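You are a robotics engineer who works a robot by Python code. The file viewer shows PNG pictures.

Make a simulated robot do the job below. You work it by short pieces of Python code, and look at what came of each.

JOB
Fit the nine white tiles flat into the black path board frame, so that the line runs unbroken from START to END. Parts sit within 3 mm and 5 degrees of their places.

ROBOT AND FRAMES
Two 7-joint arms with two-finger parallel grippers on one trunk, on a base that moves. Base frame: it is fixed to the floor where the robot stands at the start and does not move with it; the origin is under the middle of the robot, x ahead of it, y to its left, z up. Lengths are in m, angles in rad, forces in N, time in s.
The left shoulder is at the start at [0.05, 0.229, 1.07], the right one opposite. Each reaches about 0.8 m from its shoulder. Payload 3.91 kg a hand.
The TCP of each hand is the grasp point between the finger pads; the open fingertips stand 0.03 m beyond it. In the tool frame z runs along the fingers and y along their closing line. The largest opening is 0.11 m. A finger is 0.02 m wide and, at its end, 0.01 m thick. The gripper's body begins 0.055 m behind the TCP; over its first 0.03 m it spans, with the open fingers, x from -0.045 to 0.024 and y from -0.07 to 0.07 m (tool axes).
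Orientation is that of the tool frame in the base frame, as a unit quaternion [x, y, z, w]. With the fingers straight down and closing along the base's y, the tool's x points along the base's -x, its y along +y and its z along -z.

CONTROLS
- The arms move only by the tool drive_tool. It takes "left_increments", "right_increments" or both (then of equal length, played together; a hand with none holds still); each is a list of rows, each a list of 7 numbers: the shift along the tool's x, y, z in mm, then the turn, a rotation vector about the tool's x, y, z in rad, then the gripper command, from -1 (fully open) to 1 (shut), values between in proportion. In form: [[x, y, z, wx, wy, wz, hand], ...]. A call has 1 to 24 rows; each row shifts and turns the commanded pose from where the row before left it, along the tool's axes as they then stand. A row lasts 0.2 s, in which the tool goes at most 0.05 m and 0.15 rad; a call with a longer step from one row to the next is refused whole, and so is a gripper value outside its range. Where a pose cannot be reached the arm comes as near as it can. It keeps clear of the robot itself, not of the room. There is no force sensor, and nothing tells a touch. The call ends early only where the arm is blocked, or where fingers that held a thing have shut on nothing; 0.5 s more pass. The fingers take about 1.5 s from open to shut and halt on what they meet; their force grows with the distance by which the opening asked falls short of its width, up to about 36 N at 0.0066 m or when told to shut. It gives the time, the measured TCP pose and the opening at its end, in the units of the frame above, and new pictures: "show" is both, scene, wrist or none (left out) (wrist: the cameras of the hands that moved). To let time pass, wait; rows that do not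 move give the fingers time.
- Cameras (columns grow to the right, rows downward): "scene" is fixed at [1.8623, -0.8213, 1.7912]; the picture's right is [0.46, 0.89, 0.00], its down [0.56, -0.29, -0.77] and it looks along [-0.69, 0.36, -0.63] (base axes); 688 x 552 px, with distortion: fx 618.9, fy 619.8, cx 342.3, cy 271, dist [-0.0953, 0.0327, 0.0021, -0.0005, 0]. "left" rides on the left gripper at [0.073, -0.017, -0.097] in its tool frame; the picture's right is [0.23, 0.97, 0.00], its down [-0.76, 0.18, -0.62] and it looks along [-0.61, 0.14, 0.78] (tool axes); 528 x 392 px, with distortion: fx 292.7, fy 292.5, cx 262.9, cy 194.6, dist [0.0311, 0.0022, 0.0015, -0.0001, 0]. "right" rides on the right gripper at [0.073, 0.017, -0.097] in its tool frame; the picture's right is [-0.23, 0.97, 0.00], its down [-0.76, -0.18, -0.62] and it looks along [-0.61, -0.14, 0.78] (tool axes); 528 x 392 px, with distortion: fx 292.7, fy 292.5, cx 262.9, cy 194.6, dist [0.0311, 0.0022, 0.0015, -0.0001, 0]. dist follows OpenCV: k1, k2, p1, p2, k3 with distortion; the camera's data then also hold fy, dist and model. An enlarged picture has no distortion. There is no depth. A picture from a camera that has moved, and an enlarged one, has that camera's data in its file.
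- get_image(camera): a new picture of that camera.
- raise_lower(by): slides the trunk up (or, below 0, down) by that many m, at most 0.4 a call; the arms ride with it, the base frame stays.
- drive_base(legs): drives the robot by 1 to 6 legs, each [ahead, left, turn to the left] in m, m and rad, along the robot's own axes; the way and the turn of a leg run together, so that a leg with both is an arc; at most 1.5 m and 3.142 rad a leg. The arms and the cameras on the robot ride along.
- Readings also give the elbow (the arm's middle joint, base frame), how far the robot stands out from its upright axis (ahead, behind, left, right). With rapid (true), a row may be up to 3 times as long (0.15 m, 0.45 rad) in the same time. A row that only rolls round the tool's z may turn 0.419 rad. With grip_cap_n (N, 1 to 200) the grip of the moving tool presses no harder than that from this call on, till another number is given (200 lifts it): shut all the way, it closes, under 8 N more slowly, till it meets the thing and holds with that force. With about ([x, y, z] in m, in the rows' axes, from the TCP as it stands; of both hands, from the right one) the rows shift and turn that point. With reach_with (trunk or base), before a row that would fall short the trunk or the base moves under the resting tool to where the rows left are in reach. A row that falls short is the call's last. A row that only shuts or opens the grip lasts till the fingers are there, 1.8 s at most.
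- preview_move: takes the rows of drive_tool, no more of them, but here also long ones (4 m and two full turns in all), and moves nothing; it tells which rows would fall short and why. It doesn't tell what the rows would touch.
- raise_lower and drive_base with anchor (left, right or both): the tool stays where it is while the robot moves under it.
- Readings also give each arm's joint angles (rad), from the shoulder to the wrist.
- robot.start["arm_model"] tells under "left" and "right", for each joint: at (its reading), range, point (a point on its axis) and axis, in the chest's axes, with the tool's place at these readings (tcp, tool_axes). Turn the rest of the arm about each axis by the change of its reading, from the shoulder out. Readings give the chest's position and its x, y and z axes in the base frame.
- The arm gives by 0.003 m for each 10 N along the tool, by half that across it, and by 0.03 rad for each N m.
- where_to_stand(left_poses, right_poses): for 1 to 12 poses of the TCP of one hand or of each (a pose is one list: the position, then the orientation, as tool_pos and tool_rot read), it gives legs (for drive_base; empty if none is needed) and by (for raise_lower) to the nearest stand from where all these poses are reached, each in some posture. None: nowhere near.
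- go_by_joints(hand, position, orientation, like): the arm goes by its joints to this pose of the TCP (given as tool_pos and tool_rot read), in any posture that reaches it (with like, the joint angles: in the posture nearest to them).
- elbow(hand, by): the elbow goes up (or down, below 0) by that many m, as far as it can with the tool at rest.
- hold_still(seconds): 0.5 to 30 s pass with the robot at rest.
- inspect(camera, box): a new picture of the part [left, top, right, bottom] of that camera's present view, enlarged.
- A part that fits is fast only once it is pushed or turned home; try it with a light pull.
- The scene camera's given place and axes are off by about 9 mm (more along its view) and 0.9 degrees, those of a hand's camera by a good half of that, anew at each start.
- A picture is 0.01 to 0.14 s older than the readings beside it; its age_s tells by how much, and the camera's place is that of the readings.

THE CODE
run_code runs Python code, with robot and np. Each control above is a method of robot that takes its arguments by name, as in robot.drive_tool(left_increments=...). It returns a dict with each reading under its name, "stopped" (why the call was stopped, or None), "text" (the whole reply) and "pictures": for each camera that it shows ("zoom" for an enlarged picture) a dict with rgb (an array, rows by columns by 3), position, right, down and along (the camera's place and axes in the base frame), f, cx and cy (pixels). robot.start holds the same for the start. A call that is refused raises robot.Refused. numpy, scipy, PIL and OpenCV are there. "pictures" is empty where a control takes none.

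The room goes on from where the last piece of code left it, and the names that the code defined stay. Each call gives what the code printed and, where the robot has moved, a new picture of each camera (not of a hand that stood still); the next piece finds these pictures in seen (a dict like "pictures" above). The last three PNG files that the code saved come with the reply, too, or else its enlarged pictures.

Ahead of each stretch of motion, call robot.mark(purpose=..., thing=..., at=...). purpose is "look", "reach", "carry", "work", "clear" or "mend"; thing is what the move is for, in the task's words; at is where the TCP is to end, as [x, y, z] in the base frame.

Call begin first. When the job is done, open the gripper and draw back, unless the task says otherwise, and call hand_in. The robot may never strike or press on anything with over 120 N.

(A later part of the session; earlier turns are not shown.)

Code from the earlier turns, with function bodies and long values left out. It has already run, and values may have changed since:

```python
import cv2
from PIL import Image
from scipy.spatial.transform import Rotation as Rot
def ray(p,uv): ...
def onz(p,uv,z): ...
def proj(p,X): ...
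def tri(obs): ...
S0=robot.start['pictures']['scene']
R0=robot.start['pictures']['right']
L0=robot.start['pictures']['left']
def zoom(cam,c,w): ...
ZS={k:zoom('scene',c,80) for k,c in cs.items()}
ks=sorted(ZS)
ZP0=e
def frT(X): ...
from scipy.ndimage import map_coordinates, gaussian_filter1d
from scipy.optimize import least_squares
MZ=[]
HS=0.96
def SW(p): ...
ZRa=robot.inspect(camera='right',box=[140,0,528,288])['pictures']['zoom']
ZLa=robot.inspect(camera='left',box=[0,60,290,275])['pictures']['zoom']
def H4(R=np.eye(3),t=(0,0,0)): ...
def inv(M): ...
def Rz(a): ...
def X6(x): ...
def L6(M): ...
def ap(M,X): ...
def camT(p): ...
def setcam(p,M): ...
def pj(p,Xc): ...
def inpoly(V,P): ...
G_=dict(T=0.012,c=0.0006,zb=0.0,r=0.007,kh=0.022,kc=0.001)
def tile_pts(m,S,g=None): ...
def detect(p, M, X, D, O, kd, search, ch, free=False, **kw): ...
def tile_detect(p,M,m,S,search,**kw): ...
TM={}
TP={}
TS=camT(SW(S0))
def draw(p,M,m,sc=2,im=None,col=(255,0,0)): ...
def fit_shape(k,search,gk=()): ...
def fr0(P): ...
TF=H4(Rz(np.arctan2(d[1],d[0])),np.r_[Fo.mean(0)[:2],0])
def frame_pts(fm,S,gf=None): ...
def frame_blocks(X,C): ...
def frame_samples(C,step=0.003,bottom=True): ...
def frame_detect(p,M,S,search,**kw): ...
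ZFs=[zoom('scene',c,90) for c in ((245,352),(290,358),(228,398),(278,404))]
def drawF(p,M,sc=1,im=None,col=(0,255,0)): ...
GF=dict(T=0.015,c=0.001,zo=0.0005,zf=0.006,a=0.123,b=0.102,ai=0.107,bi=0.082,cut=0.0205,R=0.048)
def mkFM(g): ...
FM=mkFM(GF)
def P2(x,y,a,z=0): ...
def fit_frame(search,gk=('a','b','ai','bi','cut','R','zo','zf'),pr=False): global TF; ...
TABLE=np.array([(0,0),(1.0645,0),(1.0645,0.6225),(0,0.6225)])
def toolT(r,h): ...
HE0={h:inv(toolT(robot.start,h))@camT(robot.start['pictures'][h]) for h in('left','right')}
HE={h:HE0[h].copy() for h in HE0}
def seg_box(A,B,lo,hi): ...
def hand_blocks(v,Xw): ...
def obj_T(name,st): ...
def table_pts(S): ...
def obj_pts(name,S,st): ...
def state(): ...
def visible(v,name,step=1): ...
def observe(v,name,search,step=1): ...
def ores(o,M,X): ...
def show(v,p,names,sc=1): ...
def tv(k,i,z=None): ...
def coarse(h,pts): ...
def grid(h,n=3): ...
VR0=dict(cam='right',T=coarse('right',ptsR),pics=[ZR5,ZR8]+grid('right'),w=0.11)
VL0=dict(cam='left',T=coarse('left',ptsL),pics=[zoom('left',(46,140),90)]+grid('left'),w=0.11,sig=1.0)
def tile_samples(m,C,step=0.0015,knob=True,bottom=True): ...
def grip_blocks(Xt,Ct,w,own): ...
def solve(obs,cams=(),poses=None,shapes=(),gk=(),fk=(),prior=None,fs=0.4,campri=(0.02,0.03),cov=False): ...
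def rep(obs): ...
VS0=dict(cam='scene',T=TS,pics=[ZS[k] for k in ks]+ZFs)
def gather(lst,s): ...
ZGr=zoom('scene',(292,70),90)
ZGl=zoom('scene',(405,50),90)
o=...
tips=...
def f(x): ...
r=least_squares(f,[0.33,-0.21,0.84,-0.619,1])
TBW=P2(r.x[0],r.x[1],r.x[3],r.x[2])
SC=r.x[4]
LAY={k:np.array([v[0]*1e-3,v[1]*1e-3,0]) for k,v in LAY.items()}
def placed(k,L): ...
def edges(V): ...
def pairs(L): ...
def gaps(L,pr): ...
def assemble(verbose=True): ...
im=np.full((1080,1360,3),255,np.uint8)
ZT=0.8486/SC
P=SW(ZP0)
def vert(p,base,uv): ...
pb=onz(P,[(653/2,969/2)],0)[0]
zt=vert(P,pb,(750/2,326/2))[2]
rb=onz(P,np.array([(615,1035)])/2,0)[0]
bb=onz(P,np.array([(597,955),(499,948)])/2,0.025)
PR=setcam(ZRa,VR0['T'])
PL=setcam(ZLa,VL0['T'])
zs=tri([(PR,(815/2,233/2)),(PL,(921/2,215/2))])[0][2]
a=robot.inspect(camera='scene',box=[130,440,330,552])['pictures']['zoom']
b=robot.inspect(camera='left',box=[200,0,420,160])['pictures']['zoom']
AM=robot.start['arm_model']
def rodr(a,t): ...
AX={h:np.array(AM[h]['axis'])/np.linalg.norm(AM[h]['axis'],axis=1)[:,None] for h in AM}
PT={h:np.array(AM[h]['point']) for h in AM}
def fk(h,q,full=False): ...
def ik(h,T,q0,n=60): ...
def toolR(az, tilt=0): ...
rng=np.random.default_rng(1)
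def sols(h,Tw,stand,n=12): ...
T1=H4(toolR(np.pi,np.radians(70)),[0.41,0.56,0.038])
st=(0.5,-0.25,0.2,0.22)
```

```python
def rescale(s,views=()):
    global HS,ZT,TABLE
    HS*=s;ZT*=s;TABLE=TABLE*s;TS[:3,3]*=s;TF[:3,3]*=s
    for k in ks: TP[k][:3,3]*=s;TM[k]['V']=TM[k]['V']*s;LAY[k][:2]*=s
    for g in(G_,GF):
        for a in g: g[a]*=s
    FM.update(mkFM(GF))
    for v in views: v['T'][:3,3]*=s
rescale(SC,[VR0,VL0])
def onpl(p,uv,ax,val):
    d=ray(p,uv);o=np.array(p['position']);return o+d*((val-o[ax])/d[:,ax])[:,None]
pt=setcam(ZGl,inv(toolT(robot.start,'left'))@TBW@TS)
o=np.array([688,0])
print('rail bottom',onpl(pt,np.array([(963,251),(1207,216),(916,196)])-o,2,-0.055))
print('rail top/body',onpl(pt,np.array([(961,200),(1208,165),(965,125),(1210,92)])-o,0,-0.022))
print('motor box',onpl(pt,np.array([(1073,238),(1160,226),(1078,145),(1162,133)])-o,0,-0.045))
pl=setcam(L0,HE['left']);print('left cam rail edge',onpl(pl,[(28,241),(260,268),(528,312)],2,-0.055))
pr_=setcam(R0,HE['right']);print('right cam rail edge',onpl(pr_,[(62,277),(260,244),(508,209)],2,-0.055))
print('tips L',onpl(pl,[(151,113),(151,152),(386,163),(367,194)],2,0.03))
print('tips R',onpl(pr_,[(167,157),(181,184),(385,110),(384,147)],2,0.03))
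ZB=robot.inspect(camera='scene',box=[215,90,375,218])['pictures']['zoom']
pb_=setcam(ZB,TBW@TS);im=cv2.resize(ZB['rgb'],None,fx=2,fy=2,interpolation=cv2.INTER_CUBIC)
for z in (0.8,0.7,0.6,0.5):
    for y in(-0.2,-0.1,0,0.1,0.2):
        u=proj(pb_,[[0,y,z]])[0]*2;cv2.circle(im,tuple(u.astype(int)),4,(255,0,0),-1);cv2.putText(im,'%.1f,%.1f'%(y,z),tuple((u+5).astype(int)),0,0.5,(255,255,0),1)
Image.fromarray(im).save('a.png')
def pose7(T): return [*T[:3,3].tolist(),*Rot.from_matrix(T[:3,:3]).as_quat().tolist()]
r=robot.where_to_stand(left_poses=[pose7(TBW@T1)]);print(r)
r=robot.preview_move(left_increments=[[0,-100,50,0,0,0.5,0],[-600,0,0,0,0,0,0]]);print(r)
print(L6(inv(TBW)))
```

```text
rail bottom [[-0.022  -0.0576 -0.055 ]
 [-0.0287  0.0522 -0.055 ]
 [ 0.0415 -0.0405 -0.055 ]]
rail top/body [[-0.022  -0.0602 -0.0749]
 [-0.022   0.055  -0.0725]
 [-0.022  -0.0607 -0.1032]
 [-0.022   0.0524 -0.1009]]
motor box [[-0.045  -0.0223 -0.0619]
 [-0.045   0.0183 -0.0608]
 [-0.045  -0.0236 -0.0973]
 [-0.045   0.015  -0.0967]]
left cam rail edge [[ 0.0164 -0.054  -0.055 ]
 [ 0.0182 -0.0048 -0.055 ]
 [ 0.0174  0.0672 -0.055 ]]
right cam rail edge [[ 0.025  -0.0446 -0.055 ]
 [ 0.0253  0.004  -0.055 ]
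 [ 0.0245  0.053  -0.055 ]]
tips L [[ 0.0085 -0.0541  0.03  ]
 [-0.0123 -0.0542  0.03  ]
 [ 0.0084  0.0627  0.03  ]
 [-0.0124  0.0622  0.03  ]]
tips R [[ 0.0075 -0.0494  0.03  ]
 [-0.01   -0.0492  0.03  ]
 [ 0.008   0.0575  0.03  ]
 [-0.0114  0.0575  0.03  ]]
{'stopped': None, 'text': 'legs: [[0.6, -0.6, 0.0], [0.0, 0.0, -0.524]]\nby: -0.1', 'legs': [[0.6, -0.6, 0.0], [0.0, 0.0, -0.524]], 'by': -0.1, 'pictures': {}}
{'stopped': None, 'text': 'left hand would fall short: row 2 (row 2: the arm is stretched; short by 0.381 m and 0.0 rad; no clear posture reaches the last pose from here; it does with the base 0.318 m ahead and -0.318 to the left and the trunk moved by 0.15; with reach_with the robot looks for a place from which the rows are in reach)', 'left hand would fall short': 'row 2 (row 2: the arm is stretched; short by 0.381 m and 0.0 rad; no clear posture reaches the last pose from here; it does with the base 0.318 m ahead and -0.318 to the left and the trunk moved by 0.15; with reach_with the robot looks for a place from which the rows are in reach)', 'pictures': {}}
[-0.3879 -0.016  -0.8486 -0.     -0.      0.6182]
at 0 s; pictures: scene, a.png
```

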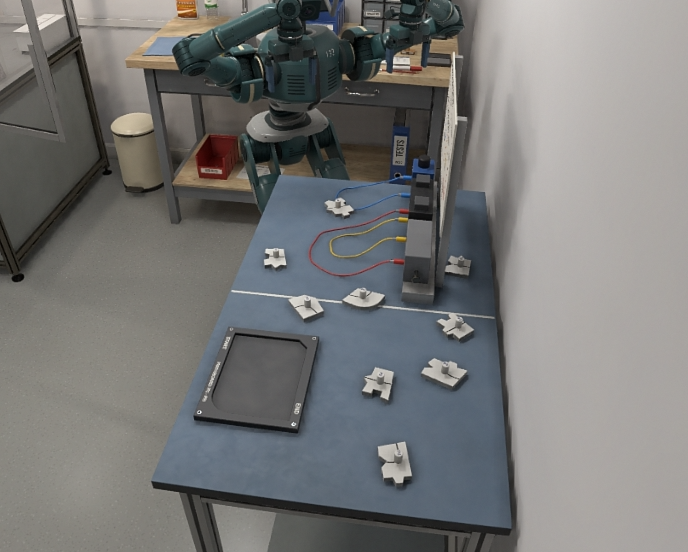

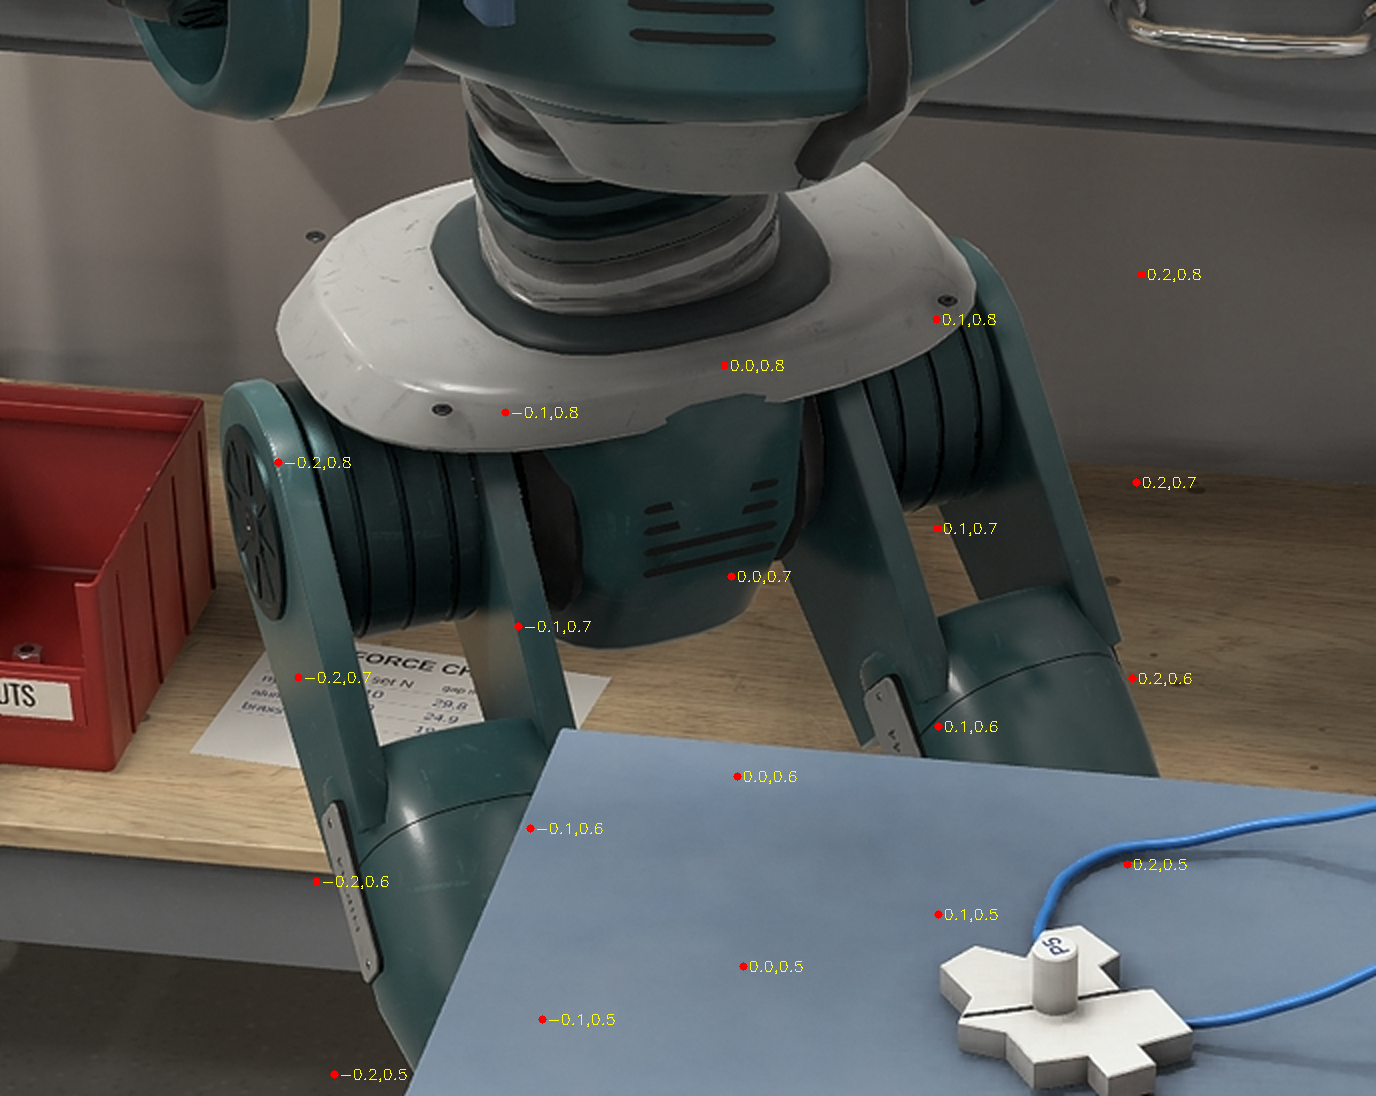

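```python
def leg(a,b):
    d=Rz(-a[2])[:2,:2]@(np.array(b[:2])-a[:2]);th=b[2]-a[2]
    if abs(th)>1e-6: d=Rz(-th/2)[:2,:2]@d*(th/2)/np.sin(th/2)
    return [float(d[0]),float(d[1]),float(th)]
def standW(r):
    M=inv(TBW)@P2(*r['robot x, y, heading']);return np.array([M[0,3],M[1,3],L6(M)[5]])
s0=standW(robot.start);w1=np.array([-0.17,-0.45,s0[2]]);sA=np.array([0.53,-0.37,np.radians(45)])
legs=[leg(s0,w1),leg(w1,sA)];print(legs)
at=ap(TBW@P2(*sA,-ZT),robot.start['left_tool_pos'])
robot.mark(purpose='reach',thing='white tiles by the path board frame',at=at.tolist())
RD=robot.drive_base(legs=legs);print(RD['text'],RD['stopped']);print(standW(RD))
L1=robot.get_image(camera='left');print(L1['text']);Image.fromarray(np.hstack([L1['pictures']['left']['rgb'],robot.get_image(camera='right')['pictures']['right']['rgb']])).save('a.png')
```

```text
[[-0.07525846672145883, -0.4816053069991681, 0.0], [0.5867122332563915, -0.3915526712360719, 0.16623704666196903]]
time_s: 8.2
left_tool_pos: [0.8766, -0.5741, 1.1592]
left_tool_rot: [-0.083, 0.997, 0.0, -0.001]
left_grip_width: 0.1102
left_joint angles: [2.189, 0.754, -1.442, 1.73, 2.152, -2.011, 1.141]
left_elbow: [0.7115, -0.3624, 1.2116]
right_tool_pos: [0.9409, -0.942, 1.1691]
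right_tool_rot: [-0.082, 0.997, 0.001, -0.001]
right_grip_width: 0.1099
right_joint angles: [2.222, 0.716, -1.466, 1.681, -0.976, 2.011, -2.012]
right_elbow: [0.8489, -1.1949, 1.2183]
trunk travel left (down, up): [-0.29, 0.213]
robot x, y, heading: [0.5405, -0.8223, 0.164]
stands out: [0.42, 0.295, 0.491, 0.483]
chest position: [0.5412, -0.8226, 1.0688]
chest axes: [[0.9864, 0.1641, -0.0006], [-0.1641, 0.9864, 0.0007], [0.0007, -0.0006, 1.0]] None
[ 0.5292 -0.3729  0.7822]
taken
at 8 s; pictures: scene, right, left, a.png
```

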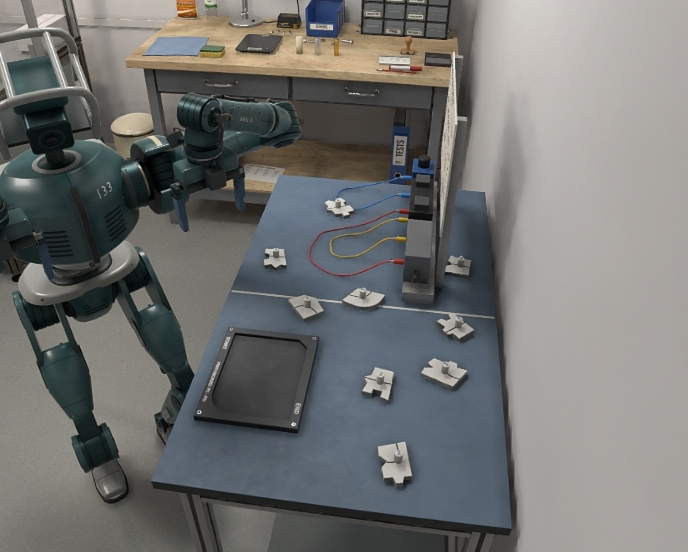

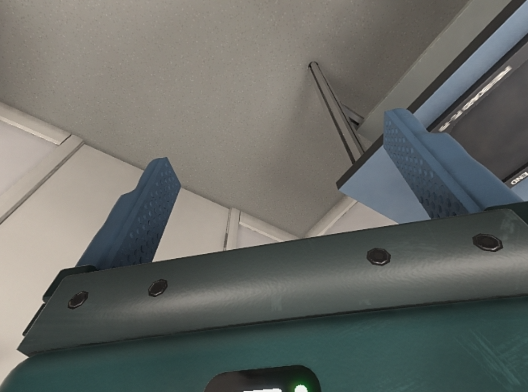

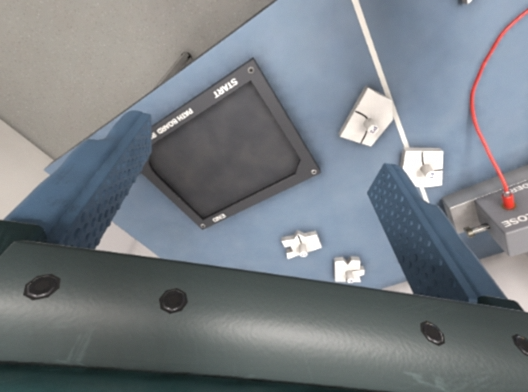

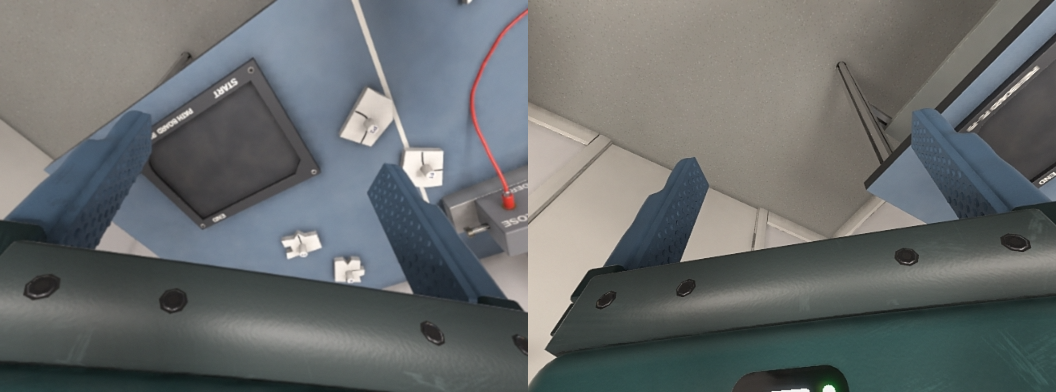

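```python
def full(h): return robot.inspect(camera=h,box=[0,0,528,392])['pictures']['zoom']
def read_T(r,p,h):
    # tool pose from the camera's place that comes with the picture (finer rounding than the quaternion)
    return camT(p)@inv(HEN[h])
HEN={h:HE0[h].copy() for h in HE0}
def hand_view(h,r,names,coarse=(8,4,2.5),n=3):
    f0=full(h);v=dict(cam=h,T=inv(TBW)@toolT(r,h)@HE[h],pics=[f0],w=r[h+'_grip_width'],sig=1.0,r=r,f0=f0)
    for s in coarse: ob=gather([(v,names)],s);solve(ob,[v],fs=0.5,campri=(0.004,0.006))
    v['pics']=grid(h,n)
    for s in (5,3): ob=gather([(v,names)],s);o=solve(ob,[v])
    v['sd']=o['c',id(v)][1];rep(ob);return v
HE['left']=inv(toolT(robot.start,'left'))@TBW@VL0['T'];HE['right']=inv(toolT(robot.start,'right'))@TBW@VR0['T']
print(L6(inv(HE0['left'])@HE['left']),HE['left'][:3,3])
VL1=hand_view('left',RD,['F','T',3,7,2,6]);print(VL1['sd'])
M=inv(toolT(RD,'left'))@TBW@VL1['T'];print(L6(inv(HE0['left'])@M),M[:3,3])
print(inv(toolT(RD,'left'))@camT(VL1['f0']))
print([p['position'] for p in VL1['pics'][:3]])
def mosaic(v,names,n=3):
    ims=[show(v,p,names)[:390,:526] for p in v['pics']];return np.vstack([np.hstack(ims[i:i+n]) for i in range(0,len(ims)//n*n,n)])
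Image.fromarray(mosaic(VL1,['F','T',3,7,2,6])).save('a.png')
ZW=robot.inspect(camera='scene',box=[400,0,520,96])['pictures']['zoom']
ZW2=robot.inspect(camera='right',box=[240,130,400,250])['pictures']['zoom']
Image.fromarray(np.hstack([ZW['rgb'][:390],ZW2['rgb'][:390]])).save('b.png')
```

```text
[ 0.0001 -0.0011  0.0039  0.0054  0.0015  0.0063] [ 0.0712 -0.0163 -0.0941]
l/F n703 0.41 (75%) | l/T n33 0.65 (60%) | l/3 n266 0.70 (68%) | l/7 n246 0.33 (91%) | l/2 n312 0.66 (70%) | l/6 n119 0.45 (75%)
[0.1933 0.2486 0.0867 0.0492 0.0374 0.0217]
[ 0.003  -0.0049  0.003  -0.      0.003  -0.0005] [ 0.0752 -0.0143 -0.0925]
[[ 0.2284 -0.7618 -0.6062  0.074 ]
 [ 0.9736  0.1789  0.142  -0.0178]
 [ 0.0003 -0.6226  0.7826 -0.0976]
 [ 0.      0.      0.      1.    ]]
[array([ 0.8068, -0.6039,  1.2569]), array([ 0.8068, -0.6039,  1.2569]), array([ 0.8068, -0.6039,  1.2569])]
at 8 s; pictures: a.png, b.png
```

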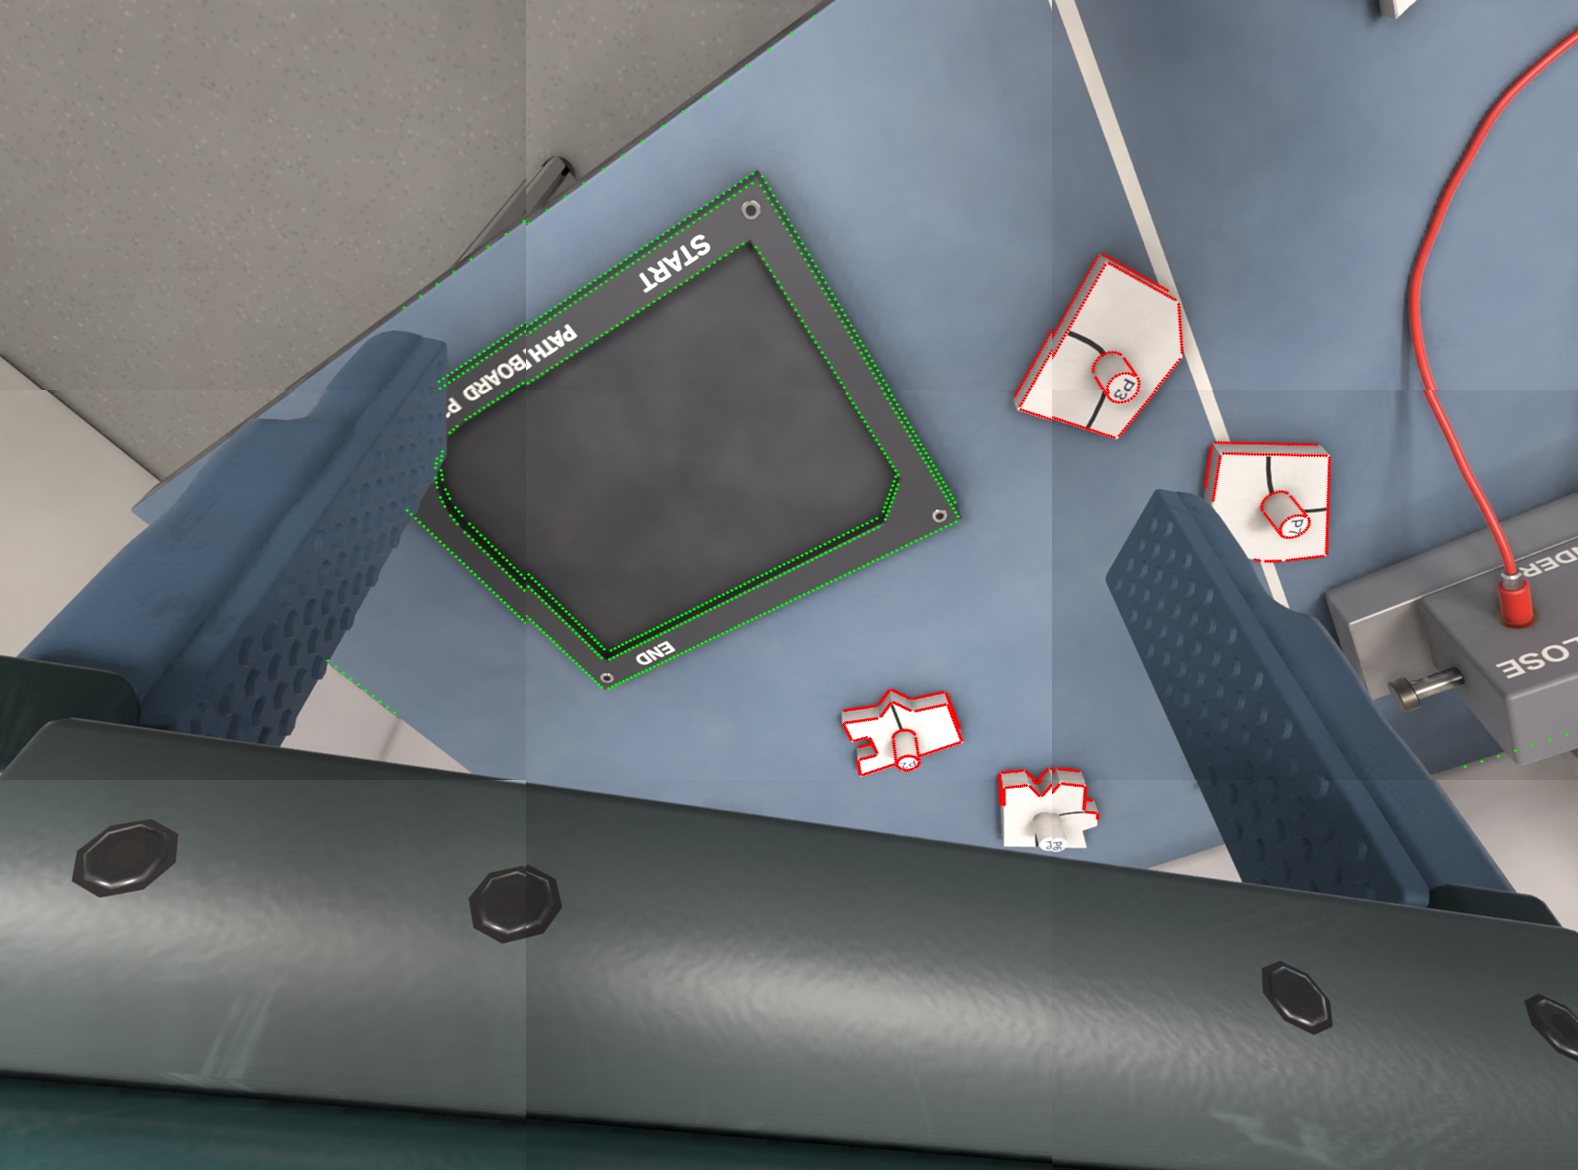

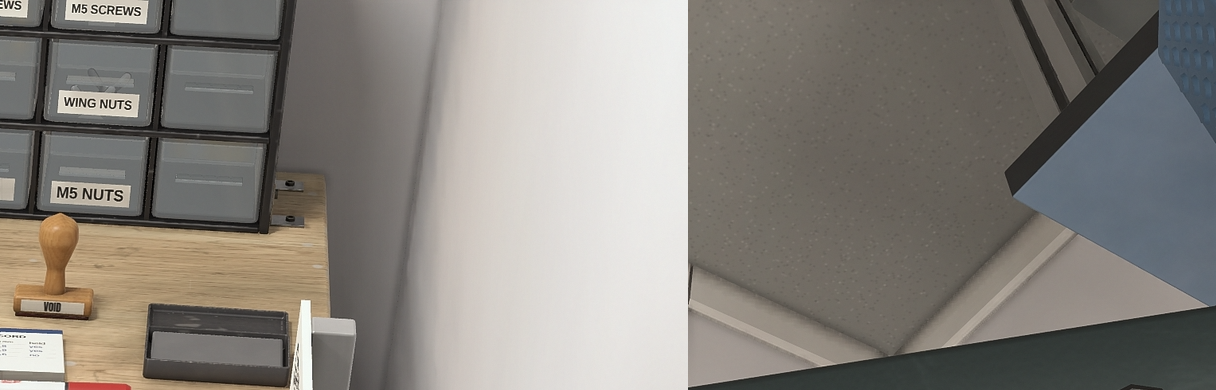

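```python
INTR={c:np.zeros(3) for c in('scene','left','right')}
def fixp(p,c):
    if 'f0' not in p: p['f0']=(p['f'],p['cx'],p['cy'])
    f,cx,cy=p['f0'];s,dx,dy=INTR[c];p['f']=f*(1+s);p['cx']=cx+f*dx;p['cy']=cy+f*dy;return p
def solve(obs,cams=(),poses=None,shapes=(),gk=(),fk=(),prior=None,fs=0.4,campri=(0.02,0.03),intr=(),shapew=1.0):
    poses=poses or {};sl={};n=0
    def add(key,m):
        nonlocal n;sl[key]=slice(n,n+m);n+=m
    for v in cams: add(('c',id(v)),6)
    for k,d in poses.items(): add(('p',k),d)
    for k in shapes: add(('s',k),TM[k]['V'].size)
    for c in intr: add(('i',c),3)
    add('g',len(gk));add('f',len(fk))
    sc6=np.array([1e-3]*3+[1e-2]*3)
    def un(x):
        st=state()
        for k,d in poses.items():
            y=x[sl['p',k]];y6=np.zeros(6);y6[{3:[0,1,5],4:[0,1,2,5],6:[0,1,2,3,4,5]}[d]]=y
            if k=='F': st['TF']=TF@X6(y6*sc6)
            else: st['TP'][k]=TP[k]@X6(y6*sc6)
        for k in shapes: st['TM'][k]=dict(V=TM[k]['V']+x[sl['s',k]].reshape(-1,2)*1e-3,k=TM[k]['k'])
        for a,y in zip(gk,x[sl['g']]): st['G'][a]+=y*1e-3
        for a,y in zip(fk,x[sl['f']]): st['GF'][a]+=y*1e-3
        st['I']={c:x[sl['i',c]]*1e-3 for c in intr}
        st['C']={id(v):v['T']@X6(x[sl['c',id(v)]]*sc6) for v in cams};return st
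    wp=np.full(n,0.1)
    for v in cams: wp[sl['c',id(v)]]=sc6/np.repeat(campri,3)
    for k in shapes: wp[sl['s',k]]=shapew
    for o in obs:
        o['X']=None if (o['name'] in shapes or (o['name']=='F' and fk) or (o['name'] in TM and gk)) else obj_pts(o['name'],o['S'],state())[0]
        o['keys']={('c',id(o['v'])),('p',o['name']),('s',o['name']),('i',o['v']['cam']),'f' if o['name']=='F' else 'g'}
    keyof={i:k for k,s in sl.items() for i in range(s.start,s.stop)}
    def f(x,key=None):
        st=un(x);r=[]
        for o in obs:
            if key is not None and key not in o['keys']: r.append(o['r']*o.get('w',1));continue
            v=o['v'];To=v.get('TP',{}).get(o['name']);To=obj_T(o['name'],st) if To is None else To
            X=o['X'] if o['X'] is not None else obj_pts(o['name'],o['S'],st)[0]
            rr=ores(o,inv(st['C'].get(id(v),v['T']))@To,X)
            if v['cam'] in st['I']: I=st['I'][v['cam']];rr=rr+((o['xy']*I[0]+I[1:])*o['nr']).sum(1)*o['f']
            if key is None: o['r']=rr
            r.append(rr*o.get('w',1))
        r.append(x*wp)
        if prior: r.append(prior(st))
        return np.concatenate(r)
    x=np.zeros(n);m=sum(len(o['S']) for o in obs);E=np.eye(n)
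    for it in range(2):
        r0=f(x);J=np.array([(f(x+1e-3*E[i],keyof[i])-r0)/1e-3 for i in range(n)]).T;dx=np.zeros(n)
        for j in range(30):
            s=fs*max(1,8*0.7**j) if it==0 else fs
            r=r0+J@dx;w=1/(1+(r/s)**2);w[m:]=1;A=J.T@(J*w[:,None]);dx=-np.linalg.solve(A,J.T@(w*r0))
        x=x+dx
    f(x);st=un(x)
    TP.update(st['TP']);TM.update(st['TM']);G_.update(st['G']);GF.update(st['GF']);FM.update(mkFM(GF));TF[:]=st['TF']
    for v in cams: v['T'][:]=st['C'][id(v)]
    for c in intr: INTR[c]=INTR[c]+st['I'][c]
    sd=np.sqrt(np.diag(np.linalg.inv(A)))
    return {k:(x[s],sd[s]) for k,s in sl.items()}
VS0['pics']=[ZS[k] for k in ks]+ZFs+MZ
assert VS0['T'] is TS
TP[5]=P2(TP[5][0,3],TP[5][1,3],np.arctan2(TP[5][1,0],TP[5][0,0]))
VL1['pics']=[zoom('left',c,90) for c in((366,116),(424,168),(301,244),(348,270))]+VL1['pics']
LST=[(VS0,ks+['F','T']),(VR0,[5,8,'T']),(VL0,[5,'T']),(VL1,['F','T',3,7,2,6])]
def mm(g): return {k:round(float(v)*1e3,2) for k,v in g.items()}
for it in range(4):
    ob=gather(LST,4);intr=() if it<2 else ('scene','left')
    o=solve(ob,[VS0,VR0,VL0,VL1],{**{k:3 for k in ks},'F':3},[],('T','zb','r','kh'),('T','zo','zf','a','b','ai','bi'),intr=intr)
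    for v,_ in LST:
        for p in v['pics']: fixp(p,v['cam'])
    if it in(1,3): rep(ob);print(mm(G_),mm(GF),INTR,TS[:3,3],[o['i',c][1] for c in intr])
PW=setcam(ZW,TS)
for u in(-1.3,-1.4,-1.5): print(onpl(PW,[(441,10),(408,250)],0,u))
print(onz(setcam(S0,TS),[(113,157)],-ZT),onz(PW,[(323,175)],0.03))
Tr=inv(TBW)@toolT(RD,'right')@HE['right'];print(onz(setcam(ZW2,Tr),[(890-688,356),(1030-688,212)],-ZT),onz(setcam(ZW2,Tr),[(955-688,343),(1076-688,236)],-ZT+0.08))
```

```text
s/1 n267 0.09 (94%) | s/2 n293 0.08 (93%) | s/3 n305 0.06 (92%) | s/4 n305 0.10 (92%) | s/5 n332 0.22 (90%) | s/6 n325 0.07 (94%) | s/7 n290 0.08 (97%) | s/8 n276 0.08 (96%) | s/9 n300 0.07 (93%) | s/F n708 0.10 (97%) | s/T n387 0.12 (90%) | r/5 n322 0.13 (86%) | r/8 n132 0.21 (90%) | r/T n101 0.15 (97%) | l/5 n141 0.08 (85%) | l/T n81 0.06 (98%) | l/F n703 0.24 (76%) | l/T n35 0.15 (74%) | l/3 n297 0.21 (79%) | l/7 n246 0.14 (76%) | l/2 n317 0.59 (59%) | l/6 n156 0.29 (71%)
{'T': 12.56, 'c': 0.59, 'zb': 1.58, 'r': 7.4, 'kh': 22.05, 'kc': 0.99} {'T': 14.6, 'c': 0.99, 'zo': 0.69, 'zf': 6.63, 'a': 121.59, 'b': 99.75, 'ai': 104.86, 'bi': 79.93, 'cut': 20.06, 'R': 45.08} {'scene': array([0., 0., 0.]), 'left': array([0., 0., 0.]), 'right': array([0., 0., 0.])} [1.5998 0.3948 0.9519] []
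s/1 n267 0.09 (93%) | s/2 n293 0.07 (93%) | s/3 n305 0.06 (92%) | s/4 n305 0.07 (92%) | s/5 n332 0.19 (89%) | s/6 n325 0.05 (95%) | s/7 n290 0.06 (97%) | s/8 n276 0.09 (95%) | s/9 n300 0.08 (94%) | s/F n708 0.10 (97%) | s/T n387 0.11 (90%) | r/5 n322 0.14 (86%) | r/8 n132 0.21 (93%) | r/T n101 0.15 (98%) | l/5 n141 0.07 (85%) | l/T n81 0.05 (98%) | l/F n704 0.21 (76%) | l/T n35 0.23 (74%) | l/3 n297 0.21 (79%) | l/7 n248 0.17 (77%) | l/2 n317 0.61 (58%) | l/6 n157 0.22 (70%)
{'T': 12.59, 'c': 0.59, 'zb': 1.61, 'r': 7.41, 'kh': 22.04, 'kc': 0.99} {'T': 14.58, 'c': 0.99, 'zo': 0.71, 'zf': 6.61, 'a': 121.61, 'b': 99.77, 'ai': 104.89, 'bi': 79.94, 'cut': 20.06, 'R': 45.08} {'scene': array([ 0.0063,  0.0006, -0.0074]), 'left': array([-0.0001, -0.001 , -0.0001]), 'right': array([0., 0., 0.])} [1.6071 0.3958 0.958 ] [array([2.9352, 0.5086, 3.5654]), array([2.9687, 0.5657, 2.2802])]
[[-1.3     0.621   0.2322]
 [-1.3     0.6228  0.0414]]
[[-1.4     0.6287  0.2072]
 [-1.4     0.6306  0.0099]]
[[-1.5     0.6365  0.1823]
 [-1.5     0.6384 -0.0217]]
[[-1.5415 -1.4241 -0.8486]] [[-1.5313  0.556   0.03  ]]
[[ 1.8548  0.6079 -0.8486]
 [ 1.4551  0.6035 -0.8486]] [[ 1.7065  0.6293 -0.7686]
 [ 1.4158  0.6425 -0.7686]]
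at 8 s; pictures: 091_zoom.png, 092_zoom.png, 093_zoom.png
```

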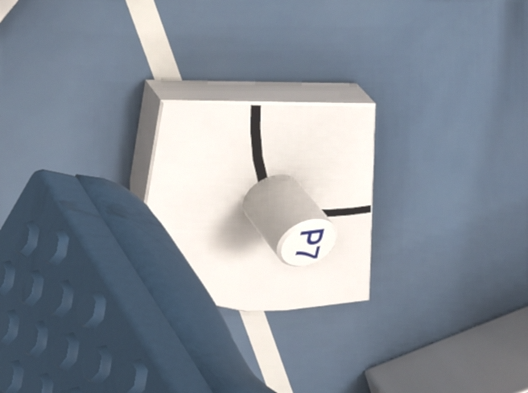

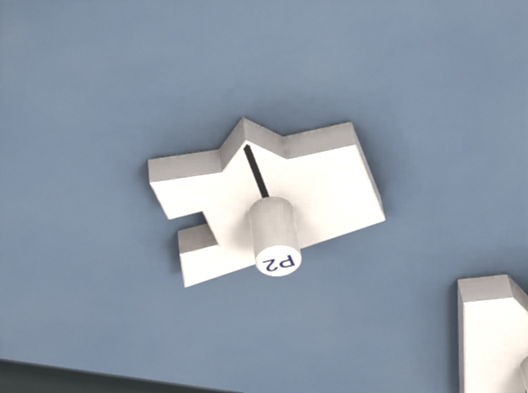

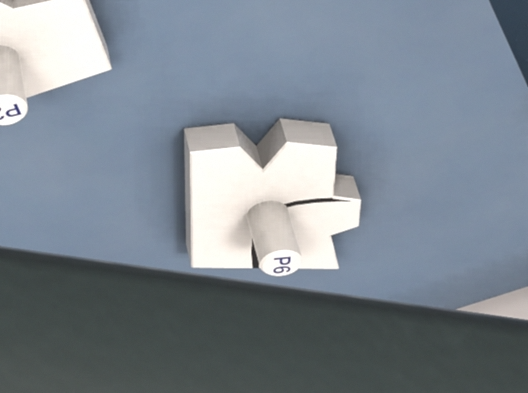

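```python
def edge2(p,uv,nrm,search,h,pol,tw=2,sig=0.8,minstr=2.0):
    if 'fl' not in p: p['fl']=p['rgb'].astype(np.float32)
    im=p['fl'];st=0.25;h=np.minimum(h,12);ext=search+3+float(np.max(h))
    s=np.arange(-int(ext/st),int(ext/st)+1)*st;t=np.arange(-tw,tw+1)
    tan=np.c_[-nrm[:,1],nrm[:,0]]
    P=uv[:,None,None,:]+s[None,:,None,None]*nrm[:,None,None,:]+t[None,None,:,None]*tan[:,None,None,:]
    H,W=im.shape[:2];n=len(uv)
    ok=((P[...,0]>=0)&(P[...,0]<=W-1)&(P[...,1]>=0)&(P[...,1]<=H-1)).all((1,2))
    Pf=P.reshape(n,-1,2).astype(np.float32)
    pr=cv2.remap(im,Pf[...,0],Pf[...,1],cv2.INTER_LINEAR).reshape(n,len(s),len(t),3).mean(2)
    g=gaussian_filter1d(pr,sig/st,axis=1,order=1)/st
    G=np.sqrt((g**2).mean(-1));G=G*((np.sign(g.sum(-1))*pol[:,None])>=0)
    r=np.arange(n);j=np.arange(len(s))[None,:];rr=np.broadcast_to(r[:,None],G.shape)
    G=(0.7*map_coordinates(G,[rr,j-h[:,None]/st],order=1)+map_coordinates(G,[rr,j+h[:,None]/st],order=1))/1.7
    pk=np.zeros_like(G,bool);pk[:,1:-1]=(G[:,1:-1]>=G[:,:-2])&(G[:,1:-1]>=G[:,2:])
    Gm=G*pk*(np.abs(s)<=search)*np.exp(-0.5*(s/search)**2)
    i=np.clip(Gm.argmax(1),1,len(s)-2);a,b,c=G[r,i-1],G[r,i],G[r,i+1]
    off=s[i]+st*np.clip(0.5*(a-c)/np.minimum(a-2*b+c,-1e-9),-1,1)
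    return off,b,ok&(b>minstr)&(Gm.max(1)>0)
def table_pts(S): return tile_pts(dict(V=TABLE,k=np.zeros(2)),S,dict(G_,T=-0.0006,c=0,zb=0))
for c in INTR: INTR[c][:]=0
for v,_ in LST:
    for p in v['pics']: fixp(p,v['cam'])
TS[:]=camT(SW(S0))
for v,_ in LST: v['T'][2,3]-=0.0006
G_.update(T=0.012,zb=0.001);GF.update(T=0.014,zo=0.0001,zf=0.006)
for it,s in enumerate((8,4,3,3)):
    ob=gather(LST,s)
    for o in ob:
        if o['name']=='T': o['w']=0.5
    o=solve(ob,[VS0,VR0,VL0,VL1],{**{k:3 for k in ks},'F':3},ks if it>=2 else [],('zb','r','kh'),('T','zo','zf','a','b','ai','bi','cut','R'))
rep(ob);print(mm(G_),mm(GF),TS[:3,3]);assemble(False)
# ---------- calibration of mount and table link
HEN['left']=H4(Rot.from_matrix([[0.2283,-0.7622,-0.6058],[0.9736,0.1787,0.1420],[0,-0.6222,0.7828]]).as_matrix(),[0.073,-0.017,-0.097])
def readT(v):
    A=toolT(v['r'],'left');B=camT(v['f0'])@inv(HEN['left']);return A@X6(0.5*L6(inv(A)@B))
VL0['r']=robot.start;VL0['f0']=L0
CAL=[VL0,VL1]
TIPS=[(L0,(151,113),(0.01,-0.055)),(L0,(151,152),(-0.01,-0.055)),(L0,(386,163),(0.01,0.055)),(L0,(367,194),(-0.01,0.055))]
def calib(pr=True):
    global TBW
    RT_=[readT(v) for v in CAL]
    def un(x): return TBW@P2(x[0],x[1],x[3],x[2]),HE['left']@X6(x[4:10])
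    def f(x):
        M,E=un(x);r=[]
        for v,A in zip(CAL,RT_): r.append(L6(inv(A)@M@v['T']@inv(E))/np.repeat([0.0008,0.0015],3)*v.get('cw',1))
        for p,uv,xy in TIPS: r.append((proj(setcam(p,E),[[*xy,0.03]])[0]-uv)/p['f']/0.005)
        for p,h,uv,xy in tips: r.append((proj(setcam(p,M@TS),ap(toolT(robot.start,h),[[*xy,0.03]]))[0]-uv)/12)
        return np.concatenate(r)
    r=least_squares(f,np.zeros(10),x_scale=1e-3,loss='soft_l1',f_scale=2);TBW,HE['left']=un(r.x)
    if pr:
        print('TBW',L6(TBW),'HE',HE['left'][:3,3],L6(inv(HEN['left'])@HE['left'])[3:],'sd',(np.sqrt(np.diag(np.linalg.inv(r.jac.T@r.jac)))*1e3).round(1))
        for v,A in list(zip(CAL,RT_))[-4:]: print((L6(inv(A)@TBW@v['T']@inv(HE['left']))*1e3).round(1))
VL0['cw']=0.3;calib()
# ---------- paths
def tostate(T,az):
    R=T[:3,:3];a=np.arctan2(R[1,1],R[0,1])+np.pi/2;a=az+(a-az+np.pi)%(2*np.pi)-np.pi
    z=Rz(-a)@R[:,2];tilt=np.arctan2(z[0],-z[2]);roll=Rot.from_matrix(toolR(a,tilt).T@R).as_rotvec()
    return np.r_[T[:3,3],a,tilt,roll]
def fromstate(s): return H4(toolR(s[3],s[4])@Rot.from_rotvec(s[5:8]).as_matrix(),s[:3])
def ws(x,y,z,az,tilt=0): return np.r_[x,y,z,np.radians(az),np.radians(tilt),0,0,0]
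from scipy.interpolate import BSpline
def path(W,vmax=0.045,wmax=0.14,nmin=1,ease=2.0):
    W=np.array(W);k=min(2,len(W)-1);t=np.r_[[0]*k,np.linspace(0,1,len(W)-k+1),[1]*k];sp=BSpline(t,W,k);u=np.linspace(0,1,600);P=sp(u);d=np.diff(P,axis=0)
    c=np.r_[0,np.cumsum(np.maximum(np.linalg.norm(d[:,:3],axis=1)/vmax,np.linalg.norm(d[:,3:],axis=1)/wmax))]
    n=max(nmin,int(np.ceil(c[-1])))
    while True:
        i=np.arange(n);w=np.minimum(1,np.minimum(i+.7,n-i-.5)/ease)
        if w.sum()>=c[-1]: break
        n+=1
    return sp(np.interp(np.r_[0,np.cumsum(w)]/w.sum()*c[-1],c,u))
def gv(w): return float(np.clip(1-w/0.055,-1,1))
def rows_of(P,g):
    g=np.broadcast_to(g,len(P)-1);T=[fromstate(s) for s in P];R=[]
    for a,b,gg in zip(T[:-1],T[1:],g):
        d=L6(inv(a)@b);R.append([*(d[:3]*1e3).tolist(),*d[3:].tolist(),float(gg)])
    return R
ST=dict(s=tostate(VL1['T']@inv(HE['left']),np.radians(225)),r=RD,g=-1.0)
def preview(P):
    Q=P if len(P)<=25 else P[np.round(np.linspace(0,len(P)-1,25)).astype(int)]
    return robot.preview_move(left_increments=rows_of(Q,ST['g']))['text']
def status(r):
    Tw=inv(TBW)@toolT(r,'left');s=tostate(Tw,ST['s'][3])
    print('t',r['time_s'],'stopped',r['stopped'],'tcpW',s[:3],'az,tilt',np.degrees(s[3:5]).round(1),'w',r['left_grip_width'],'q',r['left_joint angles'],'elbowW',ap(inv(TBW),r['left_elbow']).round(3),'chest z',r['chest position'][2])
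def run(P,g=None,mark=None,**kw):
    g=ST['g'] if g is None else g;R=rows_of(P,g)
    if mark: robot.mark(purpose=mark[0],thing=mark[1],at=ap(TBW,mark[2] if len(mark)>2 else P[-1][:3]).tolist())
    for i in range(0,len(R),24):
        r=robot.drive_tool(left_increments=R[i:i+24],**kw);ST.update(r=r,s=P[min(i+24,len(R))].copy(),g=R[min(i+24,len(R))-1][6])
        extra={k:v for k,v in r.items() if k not in RD}
        if r['stopped'] or extra: print('!!',r['stopped'],extra)
        if r['stopped'] or np.linalg.norm(ap(inv(TBW),r['left_tool_pos'])-ST['s'][:3])>0.012:
            ST['s']=tostate(inv(TBW)@toolT(r,'left'),ST['s'][3]);status(r);raise RuntimeError('stopped: '+r['text'])
    status(r);return r
ZG=0.012+0.003+0.03
PP_=path([ST['s'],ws(*TP[3][:2,3],0.17,240),ws(*TP[3][:2,3],ZG+0.035,240)])
print(len(PP_),preview(PP_))
```

```text
s/1 n267 0.08 (95%) | s/2 n293 0.07 (96%) | s/3 n305 0.07 (94%) | s/4 n305 0.07 (96%) | s/5 n333 0.07 (95%) | s/6 n325 0.05 (96%) | s/7 n290 0.06 (97%) | s/8 n275 0.07 (98%) | s/9 n301 0.04 (97%) | s/F n705 0.11 (98%) | s/T n384 0.13 (92%) | r/5 n322 0.05 (95%) | r/8 n133 0.06 (100%) | r/T n101 0.16 (98%) | l/5 n142 0.06 (97%) | l/T n82 0.05 (100%) | l/F n703 0.17 (98%) | l/T n35 0.22 (74%) | l/3 n296 0.09 (91%) | l/7 n247 0.09 (96%) | l/2 n316 0.24 (85%) | l/6 n156 0.21 (99%)
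{'T': 12.0, 'c': 0.59, 'zb': 1.04, 'r': 7.44, 'kh': 22.07, 'kc': 0.99} {'T': 14.03, 'c': 0.99, 'zo': 0.12, 'zf': 6.08, 'a': 121.57, 'b': 99.73, 'ai': 104.85, 'bi': 79.9, 'cut': 20.04, 'R': 45.06} [1.5998 0.3946 0.9511]
gap frame, tile [0.4798 0.5084] res 0.030142160490514158
TBW [ 0.3312 -0.2162  0.8499  0.      0.     -0.618 ] HE [ 0.0709 -0.0204 -0.0906] [-0.003   0.0024  0.0023] sd [0.9 1.3 1.  2.2 0.4 0.4 0.8 1.5 2.  2.2]
[-2.4 -2.6 -1.5 -0.9  3.2  0.8]
[ 0.2  0.5 -0.2 -0.1 -0.3  0.1]
10 every row is in reach
at 8 s; pictures: scene
```

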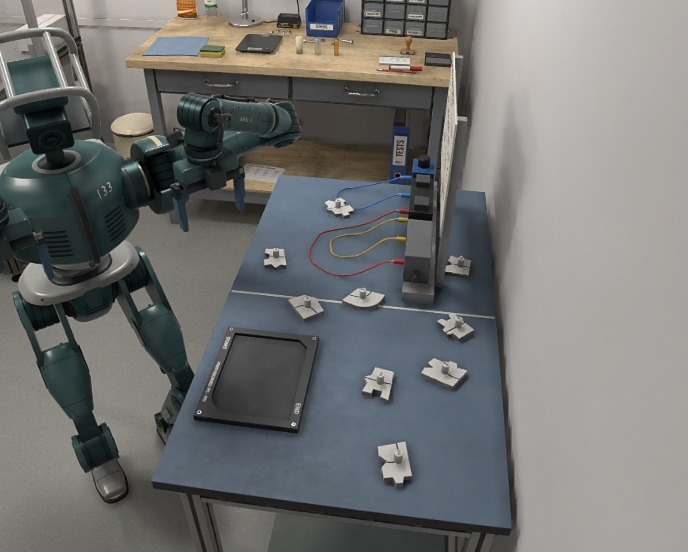

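```python
r=run(PP_,gv(0.042),('reach','tile P3',[*TP[3][:2,3],ZG]),grip_cap_n=25)
v=hand_view('left',r,['F','T',3,7,2,6,9,8]);print(v['sd'])
print('vis',tostate(v['T']@inv(HE['left']),ST['s'][3])-ST['s'])
CAL.append(v);calib()
ZTa=zoom('left',(265,145),150)
Image.fromarray(mosaic(v,['F','T',3,7,2,6,9,8])).save('a.png')
im=cv2.resize(ZTa['rgb'],None,fx=2,fy=2,interpolation=cv2.INTER_CUBIC)
for x in(-.01,.01):
    for y in(-.5,.5):
        u=proj(setcam(ZTa,HE['left']),[[x,y*v['w'],0.03]])[0]*2+.5;cv2.circle(im,tuple(u.astype(int)),2,(255,0,0),-1)
Image.fromarray(im).save('b.png')
```

```text
!! None {"left joints allow a turn about the tool's z of": [3.84, -2.094]}
t 10.4 stopped None tcpW [0.5823 0.1924 0.0773] az,tilt [240.    0.1] w 0.0425 q [1.937, 1.175, -1.876, 1.78, 1.716, -1.578, 0.846] elbowW [0.291 0.115 0.262] chest z 1.0701
l/F n154 0.08 (91%) | l/7 n34 0.04 (100%)
[0.784  0.535  0.1638 0.2341 0.295  0.029 ]
vis [-0.0003  0.0001  0.0004 -0.0023  0.0041  0.0027 -0.      0.    ]
TBW [ 0.3313 -0.216   0.8492  0.      0.     -0.6179] HE [ 0.0709 -0.0202 -0.0908] [-0.002   0.0014  0.0024] sd [0.7 1.3 0.9 2.1 0.4 0.4 0.8 1.1 1.7 1.9]
[-2.5 -2.5 -0.6 -1.9  2.3  0. ]
[-0.   0.6  0.6 -1.  -1.2 -0.7]
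[ 0.3 -0.  -1.3  1.   0.9  0.9]
at 11 s; pictures: scene, left, a.png, b.png
```

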